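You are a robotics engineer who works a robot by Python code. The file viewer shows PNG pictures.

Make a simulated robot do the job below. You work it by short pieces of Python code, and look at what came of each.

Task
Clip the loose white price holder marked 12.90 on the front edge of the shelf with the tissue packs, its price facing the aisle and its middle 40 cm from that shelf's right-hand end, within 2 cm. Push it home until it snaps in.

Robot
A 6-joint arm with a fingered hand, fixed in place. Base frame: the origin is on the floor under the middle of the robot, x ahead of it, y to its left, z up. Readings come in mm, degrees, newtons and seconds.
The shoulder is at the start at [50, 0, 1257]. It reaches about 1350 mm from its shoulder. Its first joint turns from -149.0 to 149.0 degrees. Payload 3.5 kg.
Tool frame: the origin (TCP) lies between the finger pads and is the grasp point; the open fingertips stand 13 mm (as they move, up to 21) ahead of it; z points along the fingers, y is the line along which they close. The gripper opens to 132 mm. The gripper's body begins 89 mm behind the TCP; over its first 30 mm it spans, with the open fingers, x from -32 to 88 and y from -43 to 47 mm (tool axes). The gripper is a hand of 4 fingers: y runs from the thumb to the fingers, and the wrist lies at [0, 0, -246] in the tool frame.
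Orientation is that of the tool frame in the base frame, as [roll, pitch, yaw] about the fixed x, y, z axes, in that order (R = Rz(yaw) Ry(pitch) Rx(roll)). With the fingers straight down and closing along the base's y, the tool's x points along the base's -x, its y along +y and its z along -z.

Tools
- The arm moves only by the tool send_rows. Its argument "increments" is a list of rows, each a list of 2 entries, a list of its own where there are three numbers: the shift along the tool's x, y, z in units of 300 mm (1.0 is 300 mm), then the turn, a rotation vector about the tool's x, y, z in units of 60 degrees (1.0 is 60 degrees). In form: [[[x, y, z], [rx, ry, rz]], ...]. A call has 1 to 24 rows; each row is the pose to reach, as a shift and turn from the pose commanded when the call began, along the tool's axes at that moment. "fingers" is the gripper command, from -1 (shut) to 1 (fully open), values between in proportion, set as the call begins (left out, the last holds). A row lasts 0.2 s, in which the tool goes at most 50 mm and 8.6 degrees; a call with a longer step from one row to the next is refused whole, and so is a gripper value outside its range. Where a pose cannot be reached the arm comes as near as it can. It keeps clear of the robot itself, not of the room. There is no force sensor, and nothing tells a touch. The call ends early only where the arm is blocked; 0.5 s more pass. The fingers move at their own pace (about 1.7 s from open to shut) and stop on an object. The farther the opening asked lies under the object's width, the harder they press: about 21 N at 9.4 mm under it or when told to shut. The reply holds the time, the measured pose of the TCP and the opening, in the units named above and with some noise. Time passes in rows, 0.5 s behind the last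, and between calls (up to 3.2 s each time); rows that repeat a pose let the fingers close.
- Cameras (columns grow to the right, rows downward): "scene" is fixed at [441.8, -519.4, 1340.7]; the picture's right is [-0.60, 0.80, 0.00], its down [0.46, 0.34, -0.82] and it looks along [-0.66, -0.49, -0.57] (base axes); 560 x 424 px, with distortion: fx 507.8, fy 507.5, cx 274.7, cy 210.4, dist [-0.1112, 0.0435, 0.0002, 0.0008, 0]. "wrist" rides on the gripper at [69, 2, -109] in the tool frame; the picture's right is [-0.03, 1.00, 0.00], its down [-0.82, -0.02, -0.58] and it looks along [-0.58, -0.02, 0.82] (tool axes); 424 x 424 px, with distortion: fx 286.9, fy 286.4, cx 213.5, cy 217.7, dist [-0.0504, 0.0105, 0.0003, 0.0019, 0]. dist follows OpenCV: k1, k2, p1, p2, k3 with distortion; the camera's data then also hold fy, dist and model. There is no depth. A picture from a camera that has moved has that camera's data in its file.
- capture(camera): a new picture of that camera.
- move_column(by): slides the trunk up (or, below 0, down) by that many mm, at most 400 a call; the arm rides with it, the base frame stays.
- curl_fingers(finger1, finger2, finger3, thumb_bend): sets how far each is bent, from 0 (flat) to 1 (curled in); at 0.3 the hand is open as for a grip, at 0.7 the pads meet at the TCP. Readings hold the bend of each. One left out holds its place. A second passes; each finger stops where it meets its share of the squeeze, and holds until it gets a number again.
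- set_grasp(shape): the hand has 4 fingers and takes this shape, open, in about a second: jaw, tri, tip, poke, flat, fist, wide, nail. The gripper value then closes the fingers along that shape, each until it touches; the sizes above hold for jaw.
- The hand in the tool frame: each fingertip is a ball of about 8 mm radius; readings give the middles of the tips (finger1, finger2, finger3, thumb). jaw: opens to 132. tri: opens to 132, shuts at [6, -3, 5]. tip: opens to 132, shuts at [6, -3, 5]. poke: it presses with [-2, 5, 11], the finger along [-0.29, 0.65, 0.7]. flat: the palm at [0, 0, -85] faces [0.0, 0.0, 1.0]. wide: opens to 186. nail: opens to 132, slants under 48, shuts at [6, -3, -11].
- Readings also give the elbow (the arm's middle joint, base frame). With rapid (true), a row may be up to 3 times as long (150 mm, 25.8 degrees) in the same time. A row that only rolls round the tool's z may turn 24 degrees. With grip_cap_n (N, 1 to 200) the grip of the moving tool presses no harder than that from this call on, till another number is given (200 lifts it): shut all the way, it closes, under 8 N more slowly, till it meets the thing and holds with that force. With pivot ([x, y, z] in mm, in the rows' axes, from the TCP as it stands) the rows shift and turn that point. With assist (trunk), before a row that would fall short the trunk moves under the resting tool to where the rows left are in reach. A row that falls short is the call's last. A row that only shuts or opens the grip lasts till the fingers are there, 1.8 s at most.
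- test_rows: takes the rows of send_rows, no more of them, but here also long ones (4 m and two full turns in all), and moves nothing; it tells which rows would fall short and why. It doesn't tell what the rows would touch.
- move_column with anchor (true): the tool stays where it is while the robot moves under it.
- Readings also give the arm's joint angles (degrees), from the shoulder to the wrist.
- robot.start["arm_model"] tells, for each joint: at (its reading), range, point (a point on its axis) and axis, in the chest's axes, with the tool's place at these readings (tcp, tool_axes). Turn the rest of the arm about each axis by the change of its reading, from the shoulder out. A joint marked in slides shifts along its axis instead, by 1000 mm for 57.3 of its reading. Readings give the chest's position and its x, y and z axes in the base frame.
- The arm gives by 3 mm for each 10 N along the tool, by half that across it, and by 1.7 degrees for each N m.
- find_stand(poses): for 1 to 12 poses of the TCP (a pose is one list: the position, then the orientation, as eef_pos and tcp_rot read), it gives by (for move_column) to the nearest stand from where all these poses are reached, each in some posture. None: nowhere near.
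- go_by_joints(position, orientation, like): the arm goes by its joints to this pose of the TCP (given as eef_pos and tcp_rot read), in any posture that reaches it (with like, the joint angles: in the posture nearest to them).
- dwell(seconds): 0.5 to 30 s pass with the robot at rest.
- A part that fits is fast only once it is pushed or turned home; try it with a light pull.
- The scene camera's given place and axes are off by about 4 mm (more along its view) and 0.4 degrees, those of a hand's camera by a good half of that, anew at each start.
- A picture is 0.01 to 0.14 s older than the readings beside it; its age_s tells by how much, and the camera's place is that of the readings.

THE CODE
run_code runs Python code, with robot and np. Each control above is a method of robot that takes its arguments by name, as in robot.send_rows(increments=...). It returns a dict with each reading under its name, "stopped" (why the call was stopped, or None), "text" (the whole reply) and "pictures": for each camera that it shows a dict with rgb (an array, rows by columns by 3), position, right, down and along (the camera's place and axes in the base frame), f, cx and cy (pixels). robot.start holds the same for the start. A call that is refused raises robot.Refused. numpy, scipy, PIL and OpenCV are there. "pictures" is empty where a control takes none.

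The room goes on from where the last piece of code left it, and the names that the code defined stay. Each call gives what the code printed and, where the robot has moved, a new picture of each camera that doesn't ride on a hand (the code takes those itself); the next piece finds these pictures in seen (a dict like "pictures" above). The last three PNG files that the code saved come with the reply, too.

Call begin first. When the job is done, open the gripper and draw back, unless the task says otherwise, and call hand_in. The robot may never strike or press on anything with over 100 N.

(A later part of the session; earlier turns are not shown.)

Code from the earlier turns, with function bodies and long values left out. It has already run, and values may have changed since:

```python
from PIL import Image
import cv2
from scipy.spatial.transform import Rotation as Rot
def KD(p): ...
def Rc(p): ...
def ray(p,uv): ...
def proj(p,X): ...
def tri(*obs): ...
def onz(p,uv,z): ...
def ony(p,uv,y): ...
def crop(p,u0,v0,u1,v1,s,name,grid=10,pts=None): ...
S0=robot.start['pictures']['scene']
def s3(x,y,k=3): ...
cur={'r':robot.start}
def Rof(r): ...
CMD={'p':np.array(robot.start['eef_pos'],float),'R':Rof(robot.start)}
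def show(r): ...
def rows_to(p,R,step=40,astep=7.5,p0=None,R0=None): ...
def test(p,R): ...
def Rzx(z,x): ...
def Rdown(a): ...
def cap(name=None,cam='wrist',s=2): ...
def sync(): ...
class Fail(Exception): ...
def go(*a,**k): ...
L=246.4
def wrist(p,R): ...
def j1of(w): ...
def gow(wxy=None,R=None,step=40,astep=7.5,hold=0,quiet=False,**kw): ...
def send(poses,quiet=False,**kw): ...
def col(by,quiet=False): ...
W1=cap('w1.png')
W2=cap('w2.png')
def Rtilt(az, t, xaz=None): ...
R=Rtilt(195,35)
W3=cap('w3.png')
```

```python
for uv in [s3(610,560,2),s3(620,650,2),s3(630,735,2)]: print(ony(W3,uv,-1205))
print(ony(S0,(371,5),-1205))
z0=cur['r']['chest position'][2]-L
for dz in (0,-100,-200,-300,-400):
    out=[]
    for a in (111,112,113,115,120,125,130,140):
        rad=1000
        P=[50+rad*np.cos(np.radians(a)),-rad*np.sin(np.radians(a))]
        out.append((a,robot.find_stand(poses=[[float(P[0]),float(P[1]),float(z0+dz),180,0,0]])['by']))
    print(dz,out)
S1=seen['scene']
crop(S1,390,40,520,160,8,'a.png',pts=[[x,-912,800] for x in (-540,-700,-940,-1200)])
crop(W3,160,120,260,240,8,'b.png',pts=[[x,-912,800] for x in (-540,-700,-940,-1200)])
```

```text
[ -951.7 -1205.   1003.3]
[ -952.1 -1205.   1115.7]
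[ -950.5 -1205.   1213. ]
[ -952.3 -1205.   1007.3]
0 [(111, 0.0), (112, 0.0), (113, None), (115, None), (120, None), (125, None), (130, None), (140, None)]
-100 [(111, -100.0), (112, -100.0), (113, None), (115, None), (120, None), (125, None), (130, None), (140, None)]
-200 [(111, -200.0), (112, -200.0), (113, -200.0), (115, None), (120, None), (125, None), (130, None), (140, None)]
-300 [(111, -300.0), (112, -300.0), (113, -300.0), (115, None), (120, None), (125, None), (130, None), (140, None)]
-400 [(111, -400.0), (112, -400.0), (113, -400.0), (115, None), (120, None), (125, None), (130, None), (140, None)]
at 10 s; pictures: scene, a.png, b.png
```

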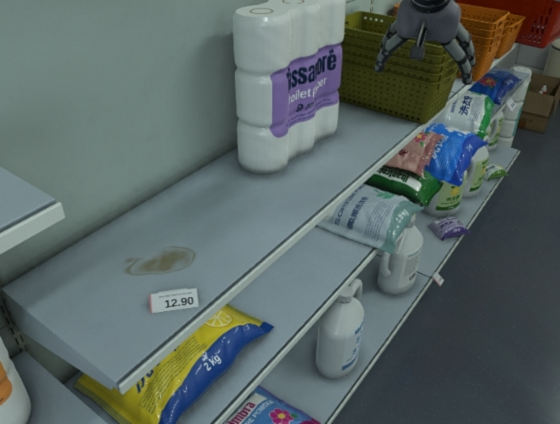

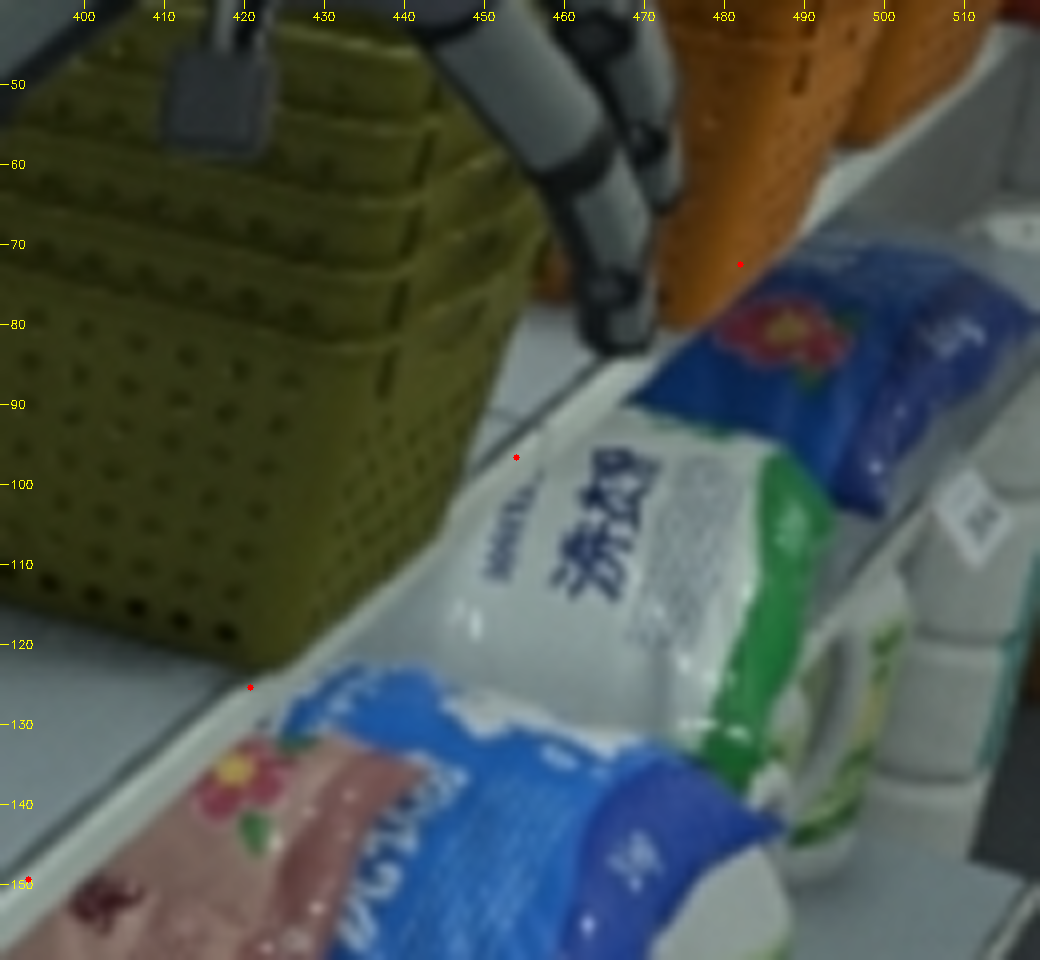

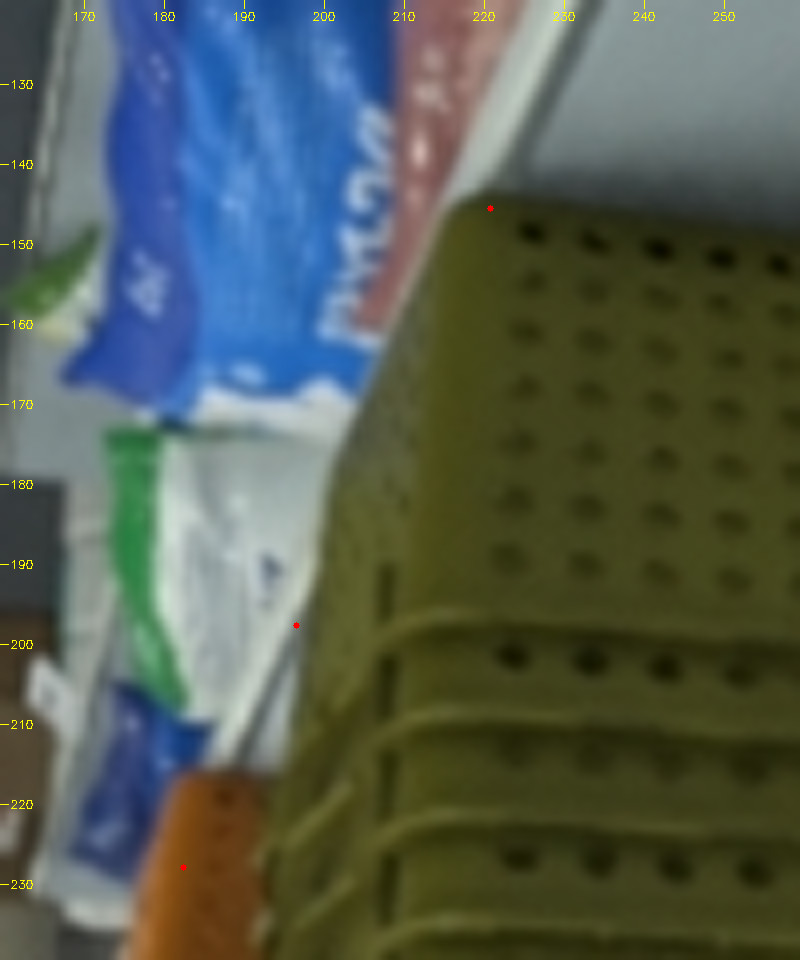

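```python
gow([-150,-560],R=Rtilt(215,40))
W4=cap('w4.png')
gow([0,-520],R=Rtilt(270,35))
W5=cap('w5.png')
gow([50,-520],R=Rtilt(315,35))
W6=cap('w6.png')
```

```text
t 12.3 pos [-279.0, -650.9, 1067.9] rot [-179.7, 40.0, 35.0] gap 131.8 j [109.6, 0.0, 2.5, 4.1, -26.1, -58.5, -47.0] chest z 1257.4 stop None
   err [ 0.7 -0.1 -0.9] 0.3
t 14.4 pos [0.7, -662.5, 1054.7] rot [179.8, 35.0, 89.8] gap 131.8 j [95.5, 0.0, 0.5, 2.0, 4.0, -55.2, -96.6] chest z 1257.4 stop None
   err [ 0.7 -1.2 -1.1] 0.18
t 16.4 pos [150.2, -622.1, 1055.8] rot [179.9, 35.0, 135.2] gap 131.8 j [90.0, 0.0, 0.5, 1.9, 26.5, -66.2, -140.8] chest z 1257.4 stop None
   err [ 0.3 -2.2  0. ] 0.27
at 16 s; pictures: scene, w4.png, w5.png, w6.png
```

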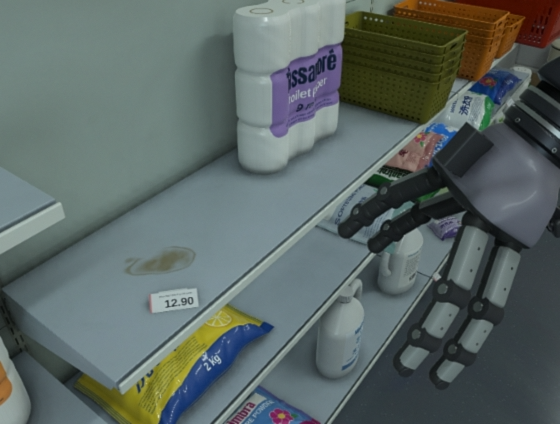

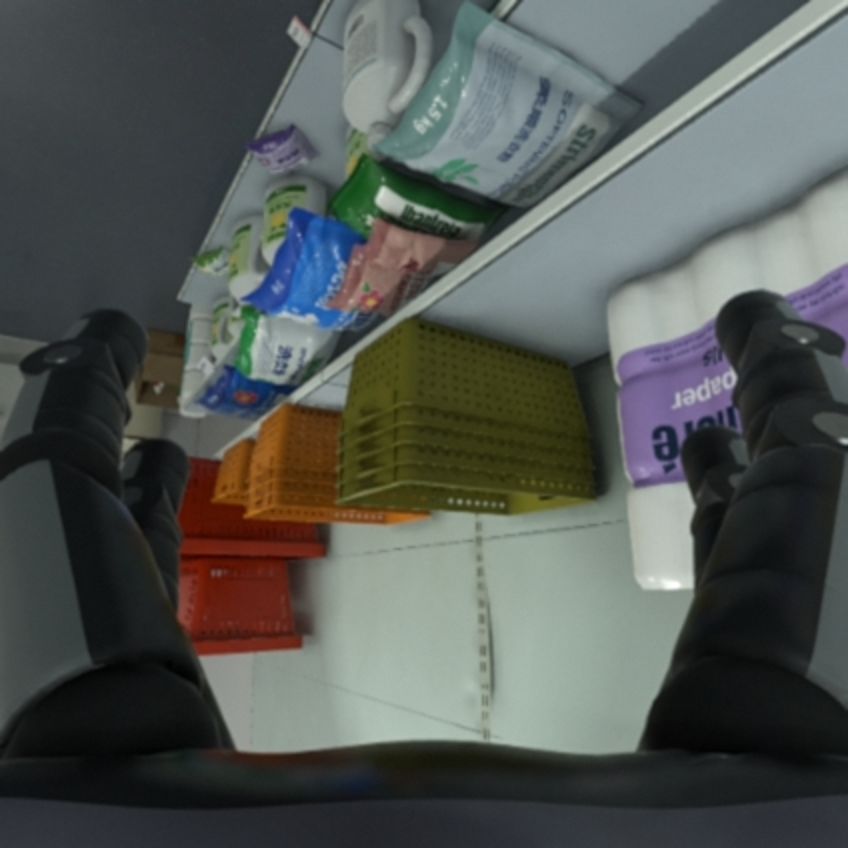

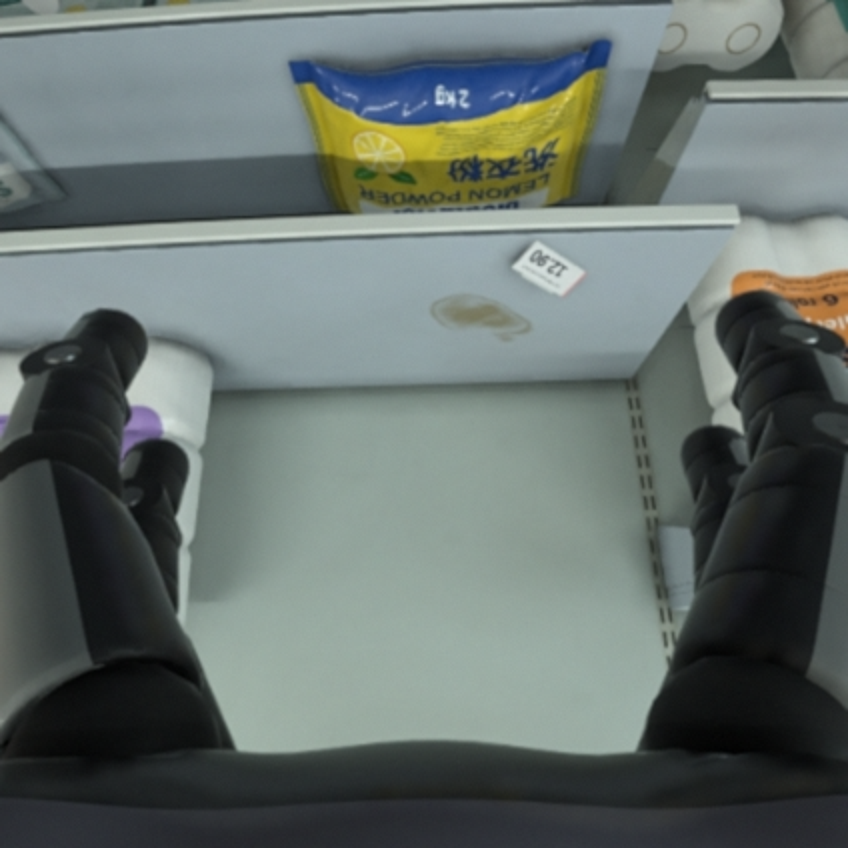

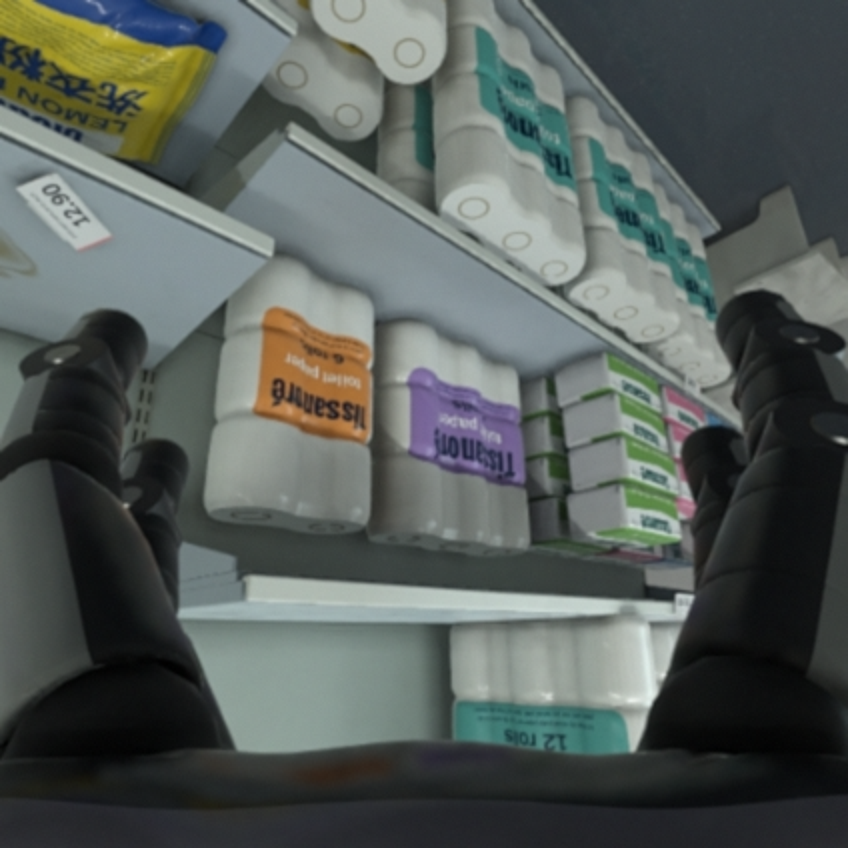

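```python
def flip(p,name,s=2):
    Image.fromarray(p['rgb'][::-1,::-1]).resize((424*s,424*s),Image.BICUBIC).save(name)
gow([330,-480],R=Rtilt(295,35))
W7=cap();flip(W7,'w7.png')
col(-200)
gow([520,-480],R=Rtilt(295,35))
W8=cap();flip(W8,'w8.png')
```

```text
t 18.8 pos [389.6, -608.0, 1054.6] rot [-179.9, 34.9, 115.0] gap 131.8 j [59.8, 0.0, 1.5, 2.8, -3.7, -55.2, -83.6] chest z 1257.3 stop None
   err [-0.1  0.1 -1.2] 0.14
t 21.6 pos [388.4, -608.5, 856.1] rot [179.9, 35.1, 115.0] gap 131.8 j [59.9, 0.0, 1.5, 2.8, -3.3, -55.1, -83.9] chest z 1057.4 stop None
   err [-1.3 -0.4  0.3]
t 23.1 pos [580.4, -606.6, 855.2] rot [179.9, 35.0, 115.1] gap 131.8 j [45.7, 0.0, 4.8, 6.1, -12.9, -57.2, -66.9] chest z 1057.6 stop None
   err [ 0.7  1.5 -0.6] 0.18
at 23 s; pictures: scene, w7.png, w8.png
```

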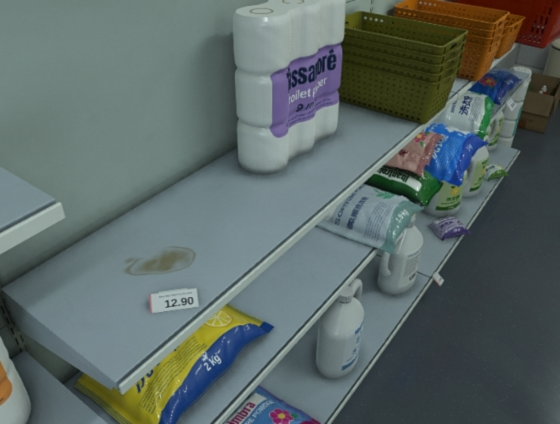

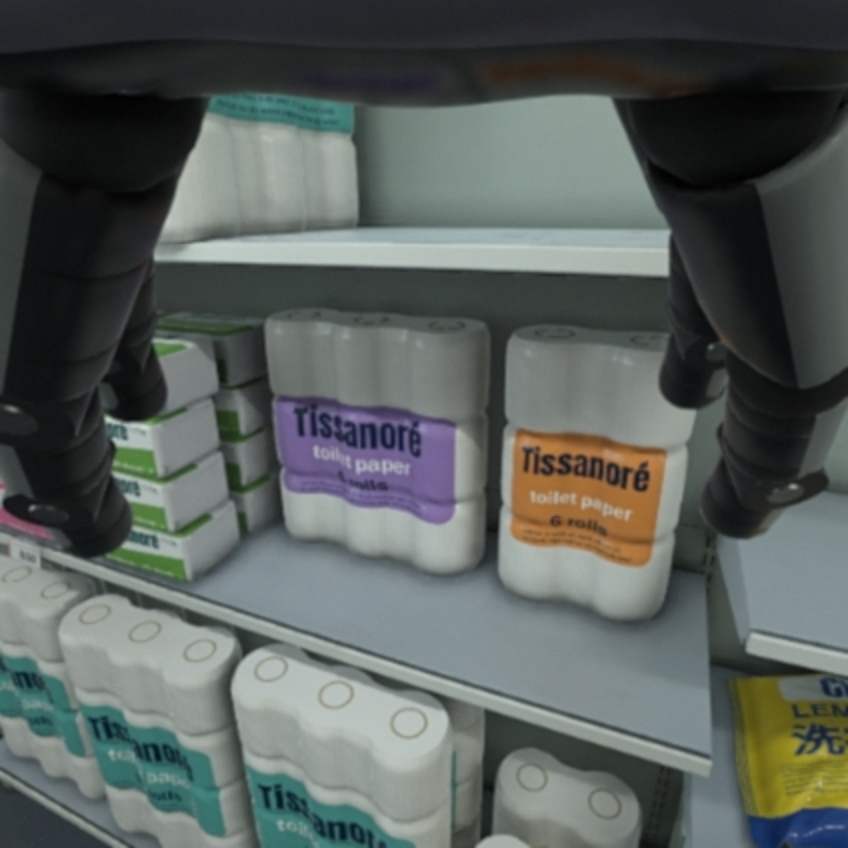

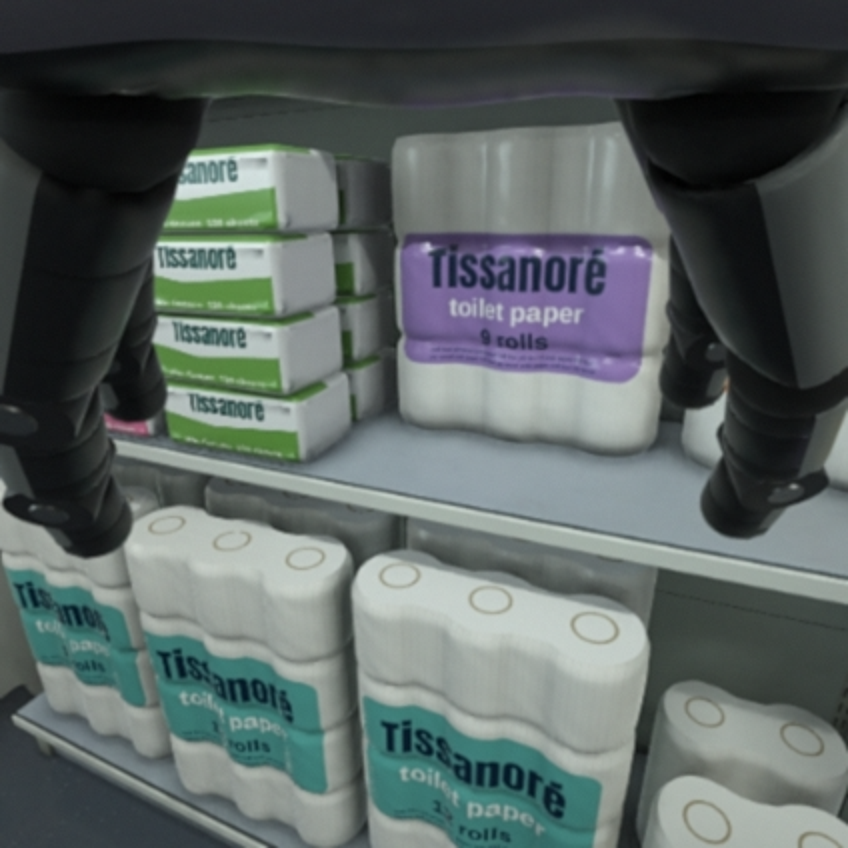

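```python
crop(dict(W8,rgb=W8['rgb'][::-1,::-1]),70,60,200,240,6,'a.png',grid=0)
gow([800,-560],R=Rtilt(300,30))
W9=cap();flip(W9,'w9.png')
gow([780,-480],R=Rtilt(300,70))
W10=cap();flip(W10,'w10.png')
```

```text
t 25.2 pos [861.3, -667.1, 843.2] rot [179.6, 30.0, 119.6] gap 131.8 j [36.9, 0.0, 12.5, 13.6, -12.6, -62.4, -63.6] chest z 1056.5 stop None
   err [-0.3 -0.4 -1. ] 0.4
t 27.1 pos [895.1, -681.8, 972.2] rot [179.1, 70.1, 119.2] gap 131.8 j [33.4, 0.0, 10.7, 11.8, -50.9, -32.6, -34.1] chest z 1056.8 stop None
   err [-0.7 -1.3 -1.1] 0.33
at 27 s; pictures: scene, a.png, w9.png, w10.png
```

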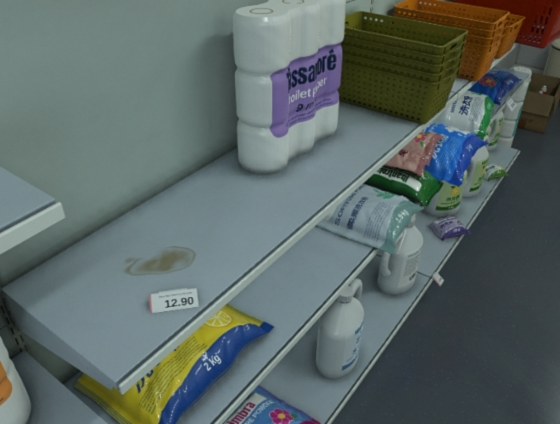

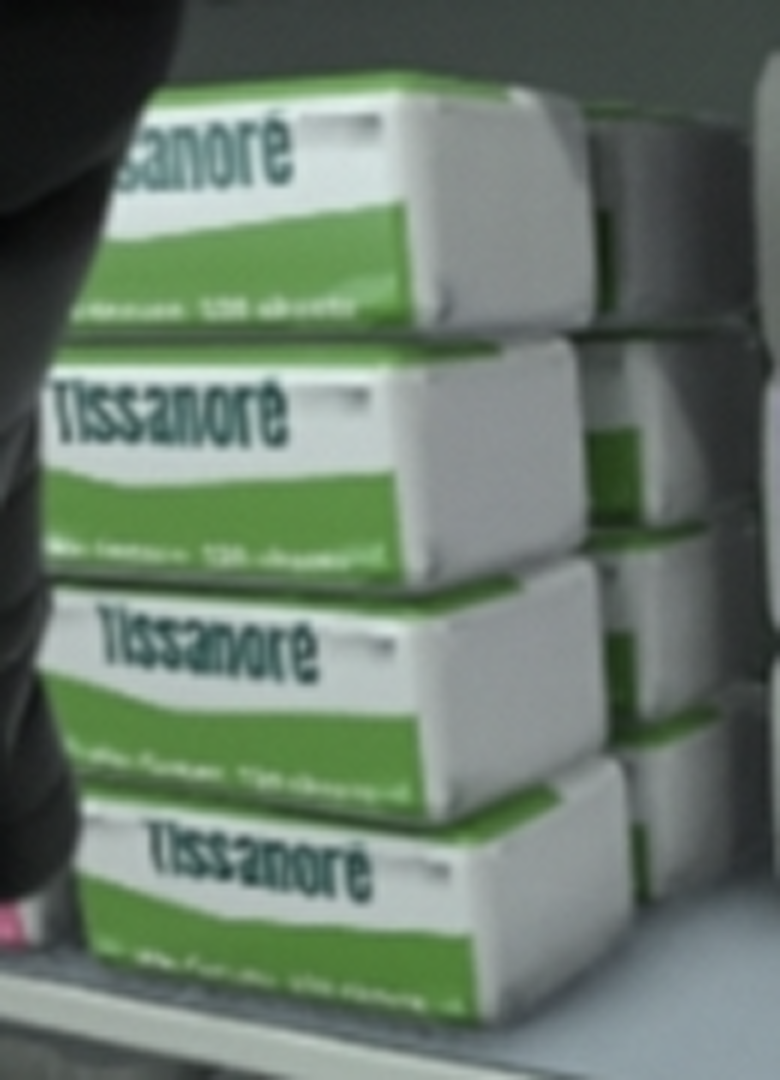

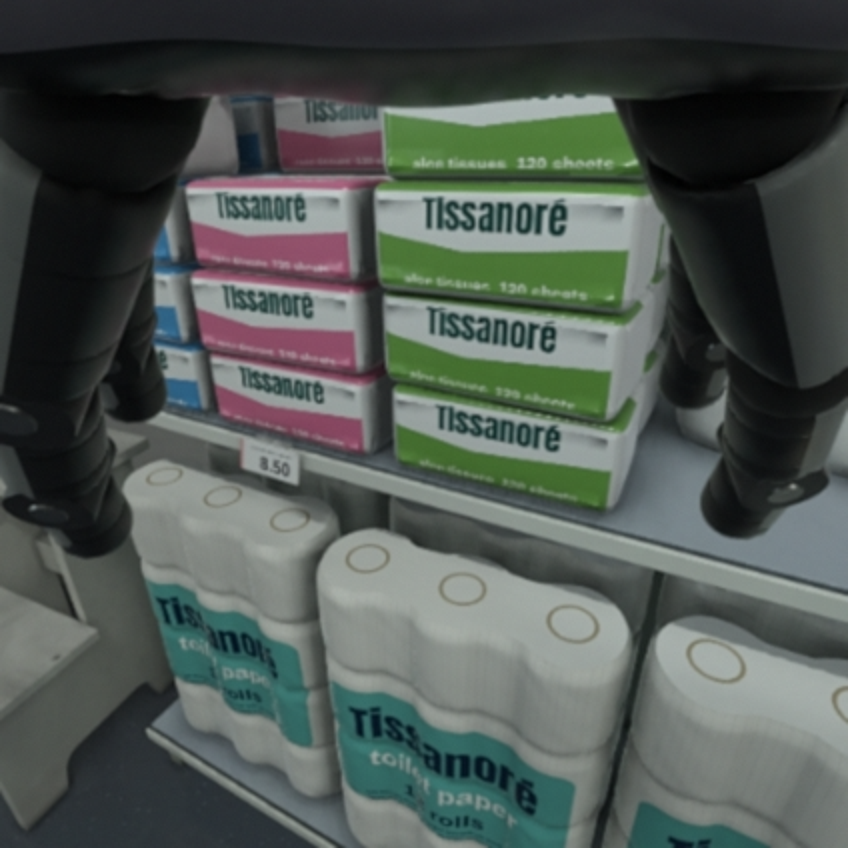

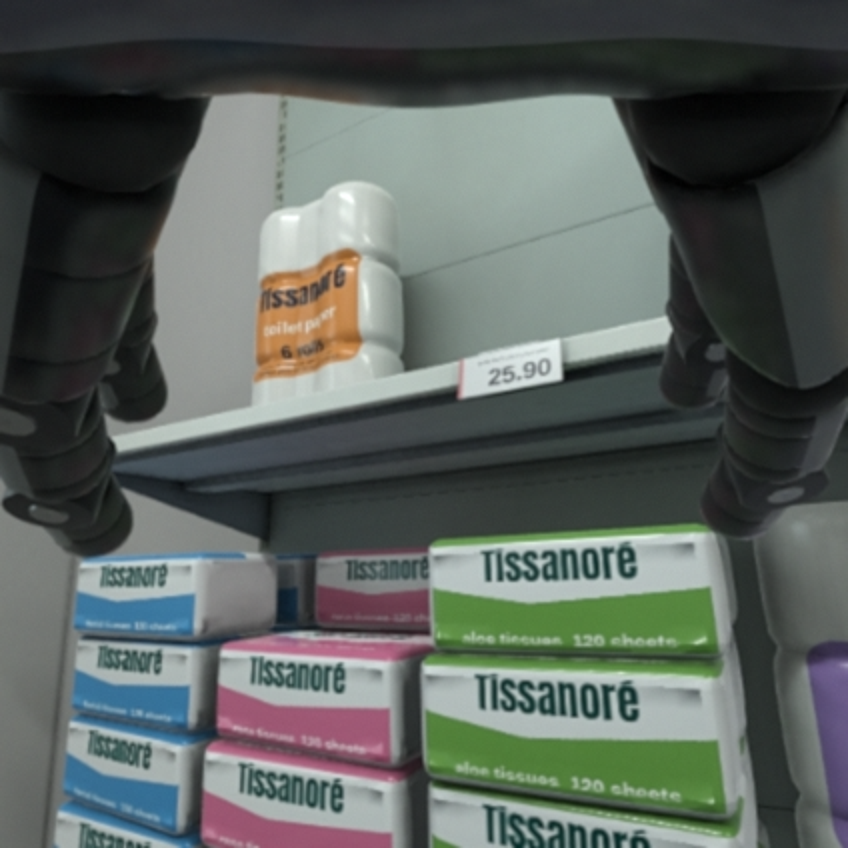

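```python
def f2(x,y): return (423-((x+.5)/2-.5),423-((y+.5)/2-.5))
print('mid shelf right end top front',tri((W5,s3(707,92,2)),(W6,s3(290,133,2)),(W7,f2(710,762))))
print('holder shelf left end',tri((W5,s3(739,221,2)),(W6,s3(273,250,2)),(W7,f2(748,638)),(S0,s3(360,1150))))
print('8.50',tri((W9,f2(298,485)),(W7,f2(40,568))))
print('25.90',tri((W10,f2(562,339)),(W6,s3(675,612,2))),tri((W10,f2(563,381)),(W6,s3(675,594,2))))
for y in (-900,-910):print(ony(W10,f2(562,339),y),ony(W10,f2(563,381),y),ony(W10,f2(460,358),y),ony(W10,f2(458,399),y))
crop(W10,130,210,210,270,12,'a.png')
crop(W9,260,165,320,215,14,'b.png')
crop(W6,125,45,175,100,14,'c.png')
```

```text
mid shelf right end top front (array([ 257.5, -917. ,  649.2]), [2.5, 2.6, 2.1])
holder shelf left end (array([ 249.3, -909.9,  796.8]), [1.9, 3.3, 3.6, 5.9])
8.50 (array([1120.3, -901.8,  627.6]), [0.2, 0.1])
25.90 (array([ 915.2, -900.2, 1075.7]), [1.4, 0.7]) (array([ 917. , -897.8, 1049.5]), [0.4, 0.2])
[ 915.7 -900.  1077.4] [ 917.7 -900.  1050.7] [ 985.  -900.  1079.6] [ 988.  -900.  1051.5]
[ 918.2 -910.  1081.5] [ 920.3 -910.  1053.9] [ 989.6 -910.  1083.7] [ 992.7 -910.  1054.7]
at 27 s; pictures: a.png, b.png, c.png
```

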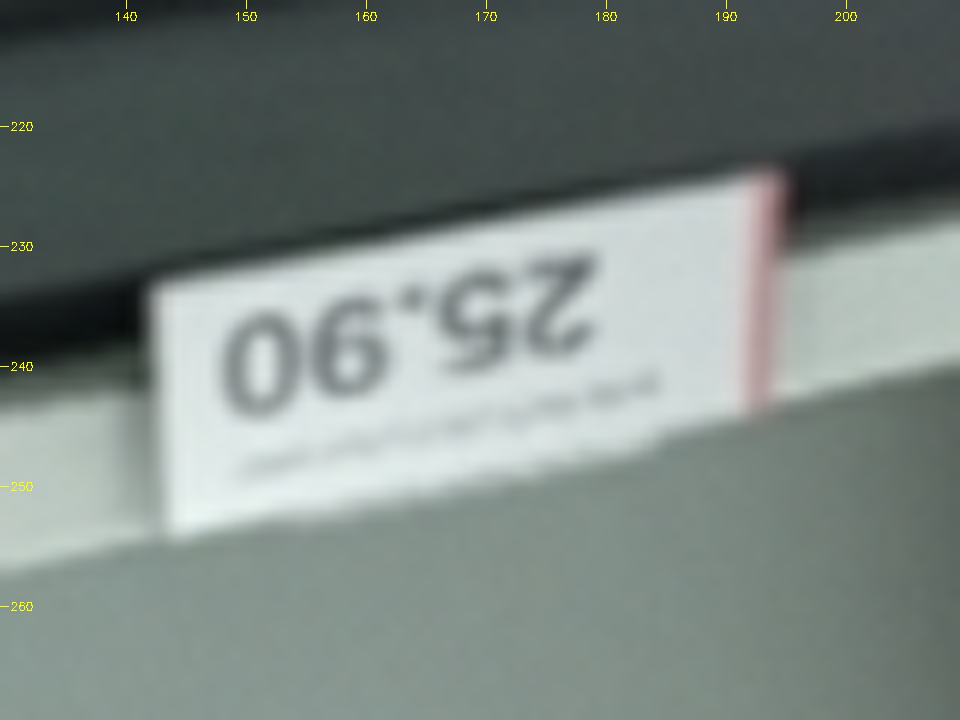

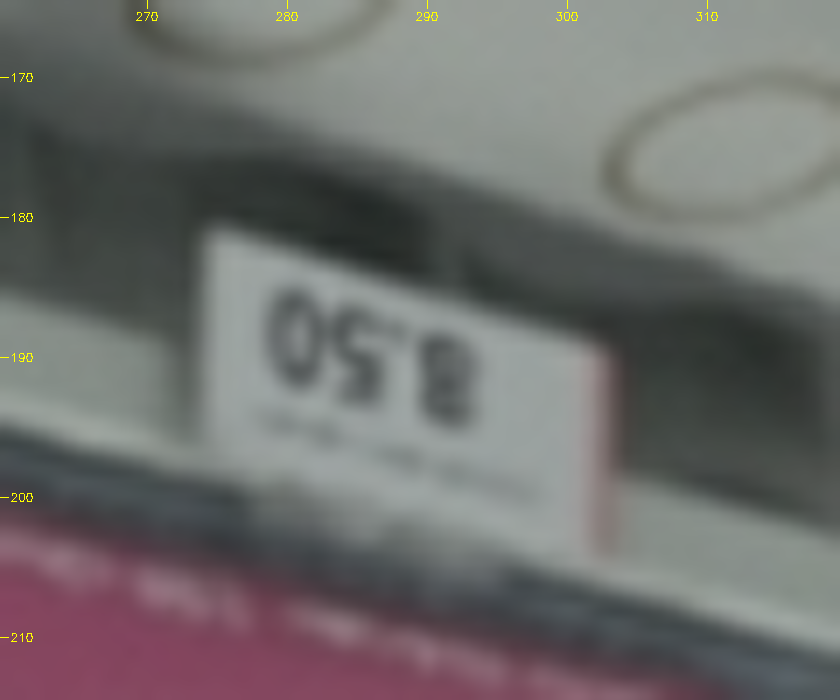

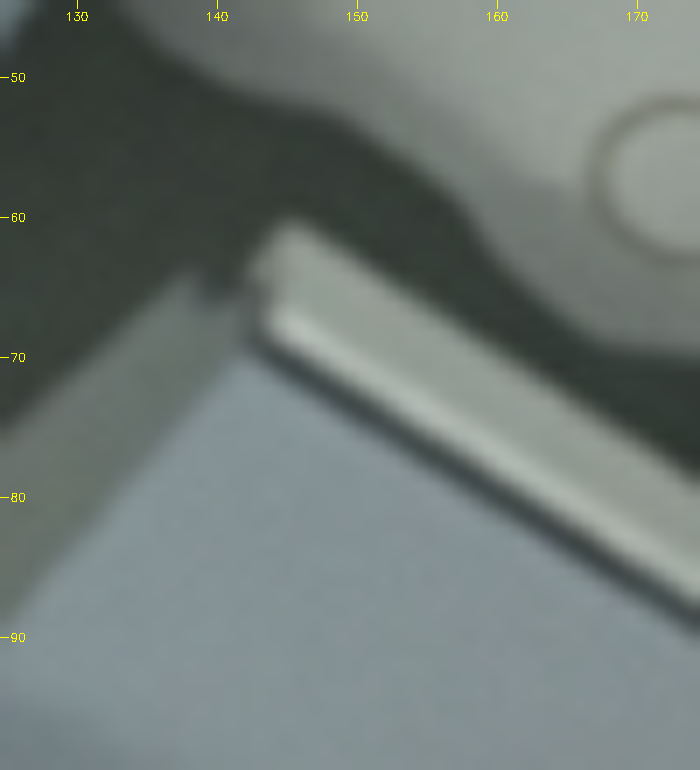

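```python
gow([400,-450],R=Rtilt(300,45))
gow([-60,-540],R=Rtilt(305,42))
col(20)
W11=cap();flip(W11,'w11.png')
H=np.array([103,-952,808.])
print(CMD['p'],wrist(CMD['p'],CMD['R']))
```

```text
t 30.2 pos [485.9, -601.1, 883.4] rot [179.9, 45.2, 120.0] gap 131.8 j [52.3, 0.0, 2.0, 3.0, -7.6, -45.3, -79.2] chest z 1056.8 stop None
   err [-1.2 -0.2  0. ] 0.22
t 33.4 pos [31.8, -675.4, 873.5] rot [179.5, 41.9, 124.6] gap 131.8 j [101.8, 0.0, 1.7, 2.5, 33.4, -63.0, -144.9] chest z 1056.8 stop None
   err [-2.8 -0.3 -1. ] 0.39
t 34.3 pos [32.6, -675.7, 894.6] rot [179.5, 42.0, 124.6] gap 131.8 j [101.8, 0.0, 1.7, 2.5, 33.3, -62.9, -144.8] chest z 1076.0 stop None
   err [-2.  -0.6  0.1]
[  34.6 -675.1  894.5] [ -60.  -540.  1077.6]
at 34 s; pictures: scene, w11.png
```

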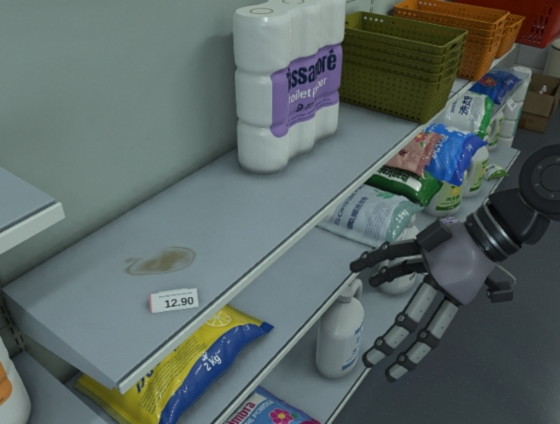

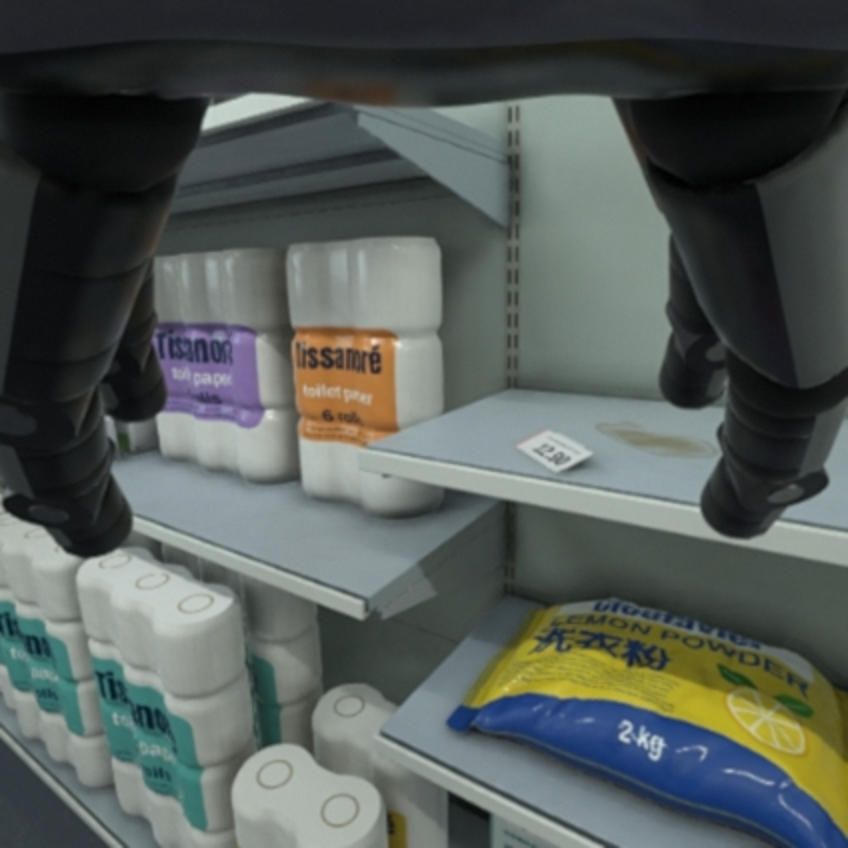

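```python
def goto(p,R,zfirst=None,**kw):
    w=wrist(p,R);dz=w[2]-wrist(CMD['p'],CMD['R'])[2]
    if zfirst is None: zfirst=dz>0
    if zfirst and abs(dz)>.3: col(dz,quiet=True)
    r=gow(w,R,**kw)
    if not zfirst and abs(dz)>.3: r=col(dz,quiet=kw.get('quiet',False))
    return r
R=Rtilt(319.5,42)
goto([80,-932,870],R)
A1=cap();flip(A1,'a.png')
col(-32)
A2=cap();flip(A2,'b.png')
u,v=proj(A2,H)[0].astype(int)
crop(dict(A2,rgb=A2['rgb'][::-1,::-1]),423-u-70,423-v-50,423-u+70,423-v+50,8,'c.png')
```

```text
t 36.6 pos [77.9, -931.7, 894.3] rot [179.6, 42.2, 139.1] gap 131.8 j [96.8, 0.0, 9.7, 10.5, 37.1, -68.2, -153.4] chest z 1076.1 stop None
   err [-2.1  0.3 -0.2] 0.38
t 37.6 pos [77.6, -933.2, 870.0] rot [179.6, 42.3, 139.1] gap 131.8 j [96.8, 0.0, 9.7, 10.5, 37.1, -68.2, -153.4] chest z 1052.5 stop None
   err [-2.4 -1.2  0. ]
t 38.6 pos [78.7, -931.6, 837.7] rot [179.6, 42.3, 139.1] gap 131.8 j [96.8, 0.0, 9.7, 10.5, 37.1, -68.2, -153.4] chest z 1020.4 stop None
   err [-1.3  0.4 -0.3]
at 39 s; pictures: scene, a.png, b.png, c.png
```

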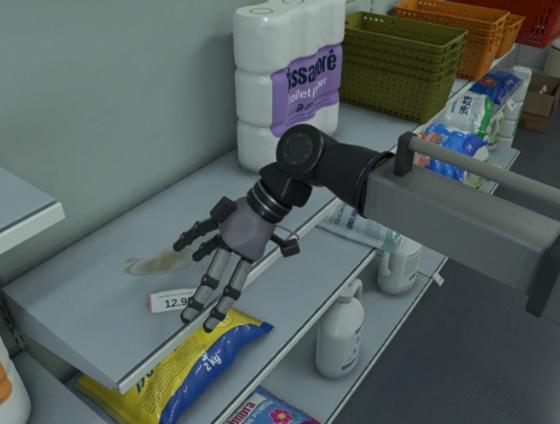

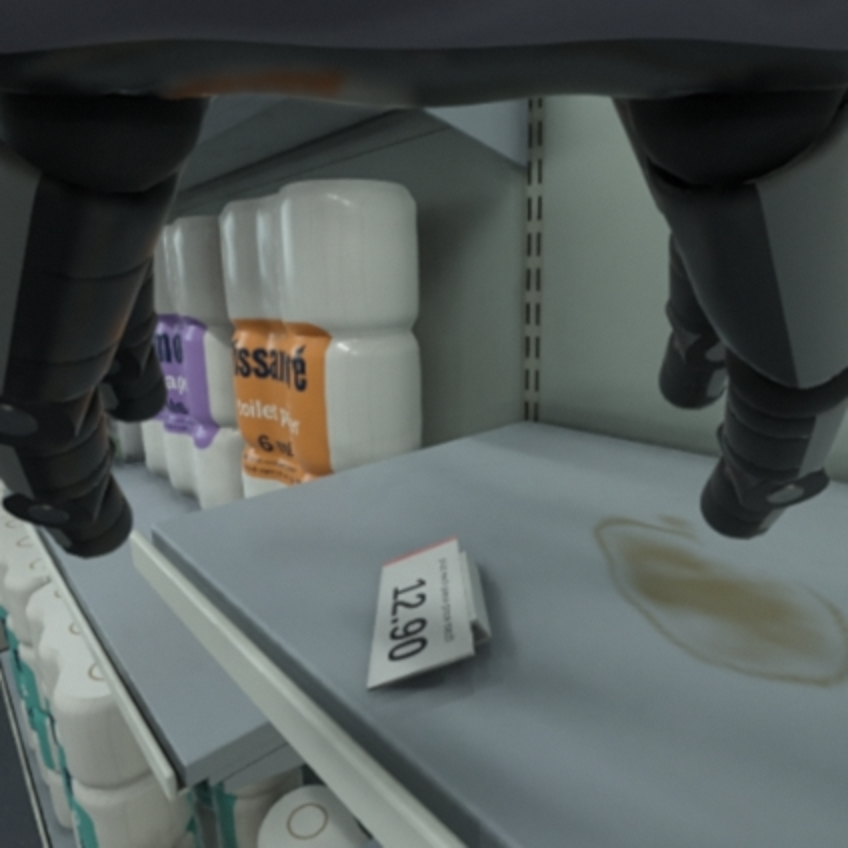

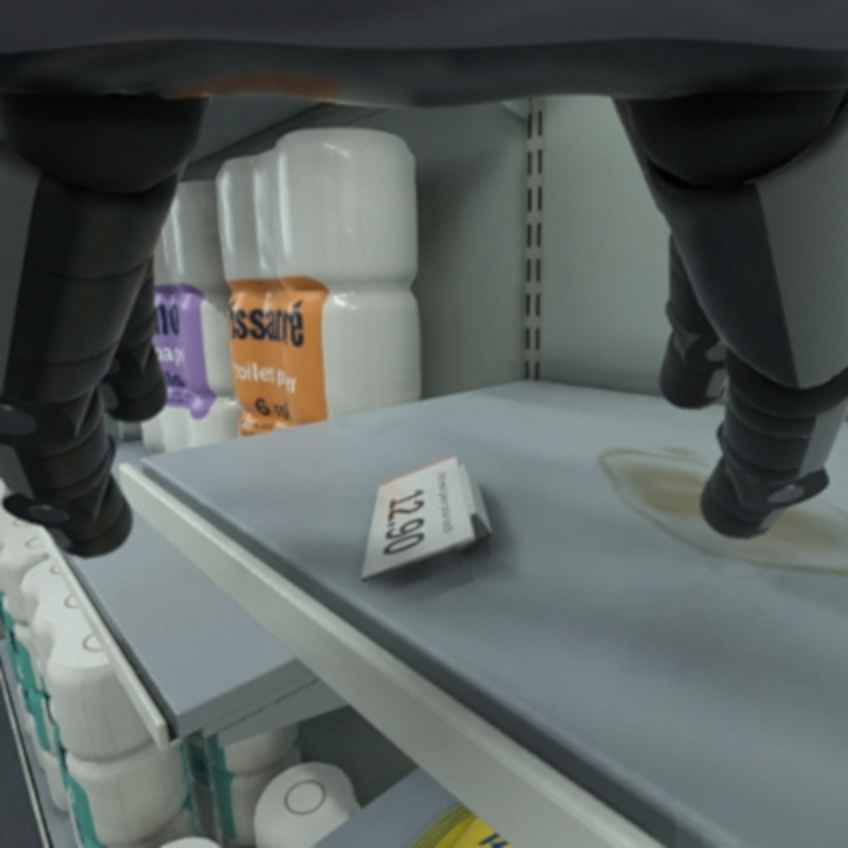

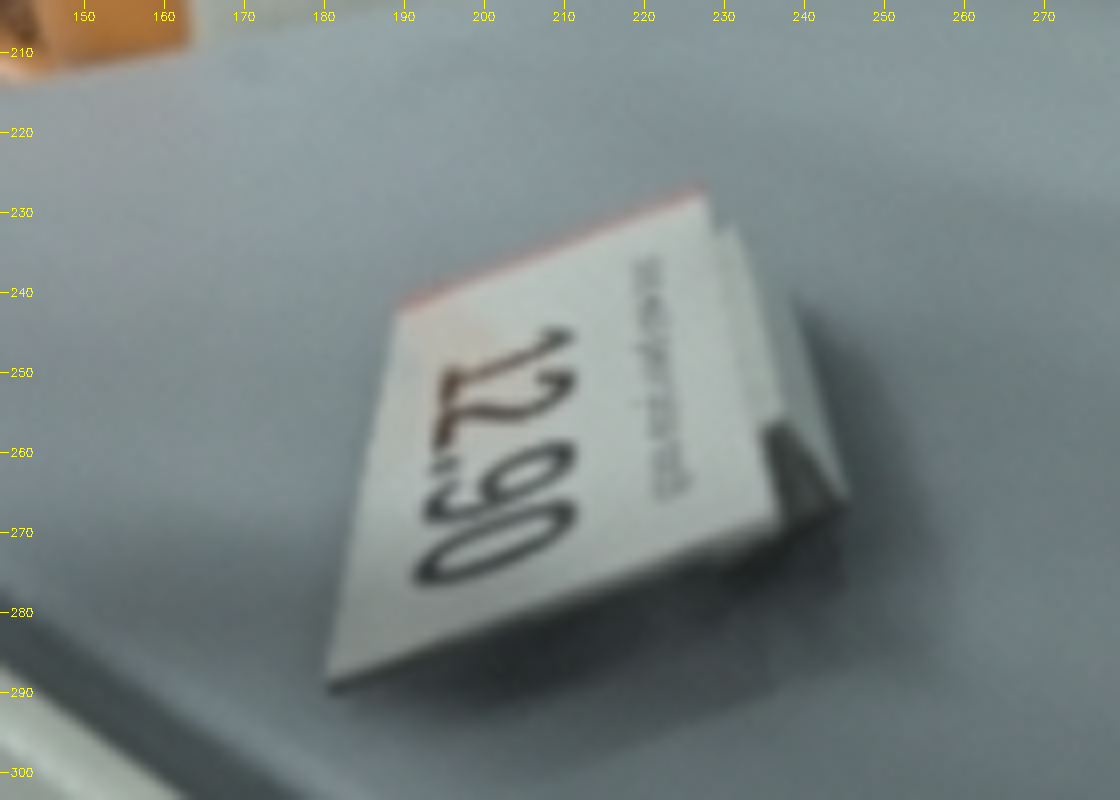

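```python
def fl(p): return dict(p,rgb=p['rgb'][::-1,::-1])
def ff(u,v): return (423-u,423-v)
def capn(n=4,cam='wrist'):
    ps=[robot.capture(camera=cam)['pictures'][cam] for i in range(n)]
    p=dict(ps[-1]);p['rgb']=np.mean([q['rgb'] for q in ps],0).round().astype(np.uint8)
    for k in('position','right','down','along'):p[k]=np.mean([q[k] for q in ps],0)
    return p
def fcrop(p,X,w,h,s,name,gain=1,grid=10,pts=None):
    u,v=proj(p,X)[0].round().astype(int);u,v=423-u,423-v
    q=fl(p);q['rgb']=np.clip(q['rgb'].astype(float)*gain,0,255).astype(np.uint8)
    u0,v0=max(0,u-w),max(0,v-h)
    crop(q,u0,v0,min(424,u+w),min(424,v+h),s,name,grid=grid)
    if pts is not None:
        im=np.array(Image.open(name))
        for a,b in proj(p,pts): cv2.circle(im,(int((423-a-u0+.5)*s),int((423-b-v0+.5)*s)),3,(255,0,0),-1)
        Image.fromarray(im).save(name)
R=Rtilt(319.5,63)
gow(wrist([86,-937,838],R),R)
goto([86,-937,838],R)
A3=capn();flip(A3,'b.png')
fcrop(A3,H,60,40,9,'c.png',gain=1.5)
```

```text
t 39.8 pos [82.5, -937.0, 909.2] rot [179.5, 63.1, 139.0] gap 131.8 j [99.5, 0.0, 8.9, 9.7, 59.3, -62.7, -164.5] chest z 1020.4 stop None
   err [-3.5  0.  -0. ] 0.25
t 40.1 pos [82.8, -937.0, 909.4] rot [179.8, 63.2, 139.2] gap 131.8 j [99.5, 0.0, 8.9, 9.7, 59.3, -62.6, -164.6] chest z 1020.4 stop None
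   err [-3.2  0.   0.2] 0.25
t 41.5 pos [83.4, -937.8, 838.5] rot [179.8, 63.1, 139.2] gap 131.8 j [99.5, 0.0, 8.9, 9.7, 59.5, -62.6, -164.7] chest z 949.1 stop None
   err [-2.6 -0.8  0.5]
at 42 s; pictures: scene, b.png, c.png
```

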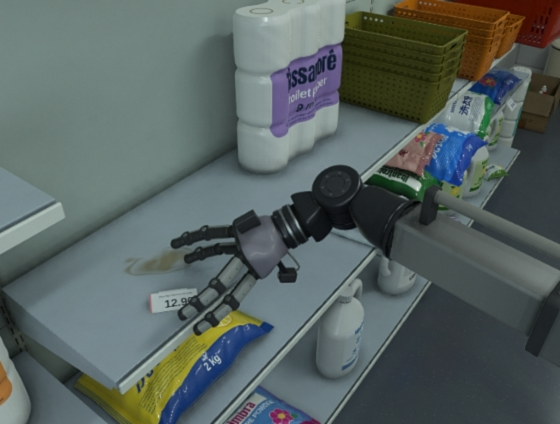

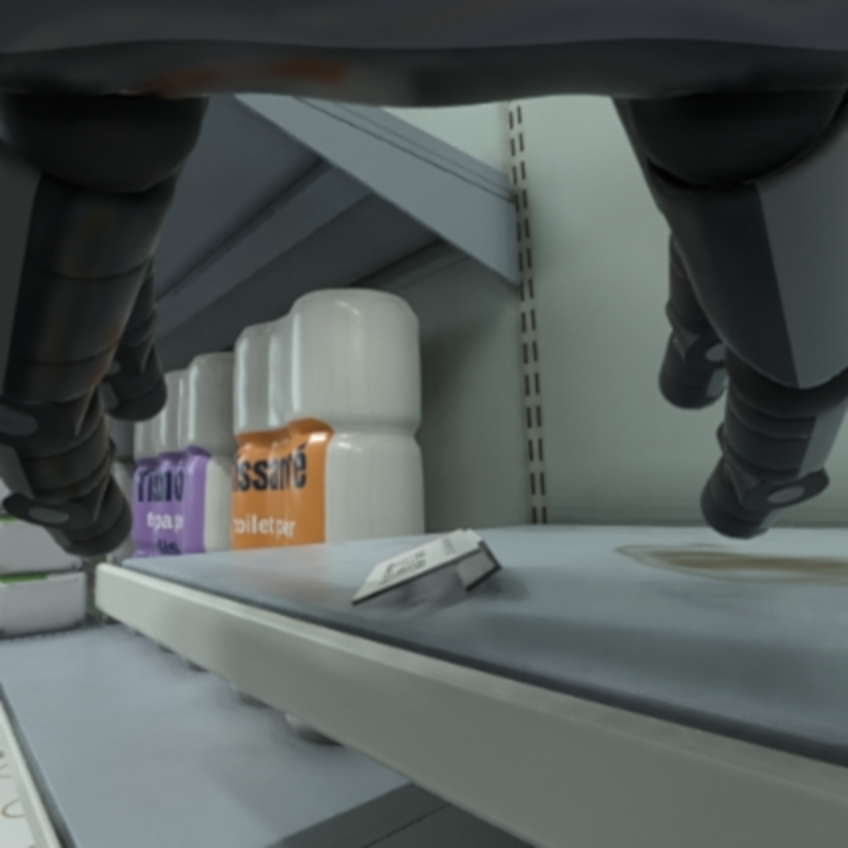

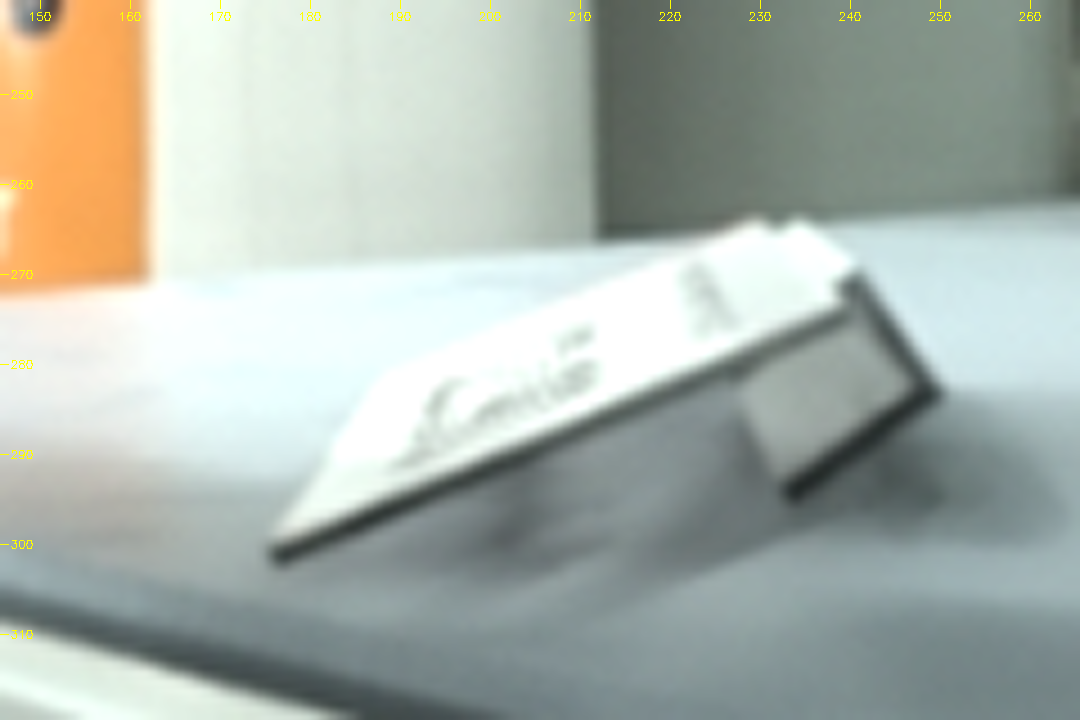

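```python
col(110)
V={}
def view(name,p,R,**kw):
    goto(p,R,quiet=True,**kw)
    V[name]=capn(3);show(cur['r']);return V[name]
gow(wrist([90,-940,0],Rtilt(319.5,20)),Rtilt(319.5,20),quiet=True)
V['A1']=A1;V['A2']=A2;V['A3']=A3
view('B1',[103,-952,850],Rdown(139.5))
view('B2',[103,-952,850],Rdown(49.5))
view('B3',[103,-952,850],Rdown(319.5))
view('B4',[103,-952,850],Rdown(229.5))
def sheet(names,X,w,h,s,out,ncol=2,gain=1):
    ims=[]
    for n in names:
        p=V[n];u,v=proj(p,X)[0].round().astype(int)
        u0=int(np.clip(u-w,0,424-2*w));v0=int(np.clip(v-h,0,424-2*h))
        q=dict(p,rgb=np.clip(p['rgb']*float(gain),0,255).astype(np.uint8))
        crop(q,u0,v0,u0+2*w,v0+2*h,s,'/tmp/t.png');im=np.array(Image.open('/tmp/t.png'));cv2.putText(im,n,(60,50),0,.8,(255,0,0),2);ims.append(im)
    while len(ims)%ncol:ims.append(ims[0]*0)
    Image.fromarray(np.vstack([np.hstack(ims[i:i+ncol]) for i in range(0,len(ims),ncol)])).save(out)
sheet(['B1','B2','B3','B4'],H,80,80,4,'a.png')
```

```text
t 43.1 pos [83.4, -937.9, 948.4] rot [179.9, 63.1, 139.3] gap 131.8 j [99.5, 0.0, 8.9, 9.7, 59.4, -62.7, -164.7] chest z 1060.2 stop None
   err [-2.6 -0.9  0.4]
t 47.7 pos [100.3, -952.3, 849.7] rot [179.8, 0.3, 139.2] gap 131.8 j [87.1, 0.0, 13.2, 13.9, 0.3, -90.0, -136.2] chest z 1096.4 stop None
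t 50.5 pos [100.7, -951.8, 849.8] rot [-180.0, 0.1, 49.2] gap 131.8 j [86.9, 0.0, 13.2, 13.9, -0.1, -90.0, -46.1] chest z 1096.4 stop None
t 53.4 pos [100.7, -952.1, 849.8] rot [-179.8, 0.2, -40.5] gap 131.8 j [87.0, 0.0, 13.3, 13.9, 0.0, -90.2, 43.6] chest z 1096.4 stop None
t 56.1 pos [100.6, -952.3, 848.6] rot [-179.8, 0.2, -130.8] gap 131.8 j [87.1, 0.0, 13.2, 13.8, 0.4, -89.9, 133.7] chest z 1096.4 stop None
at 56 s; pictures: scene, t.png, a.png
```

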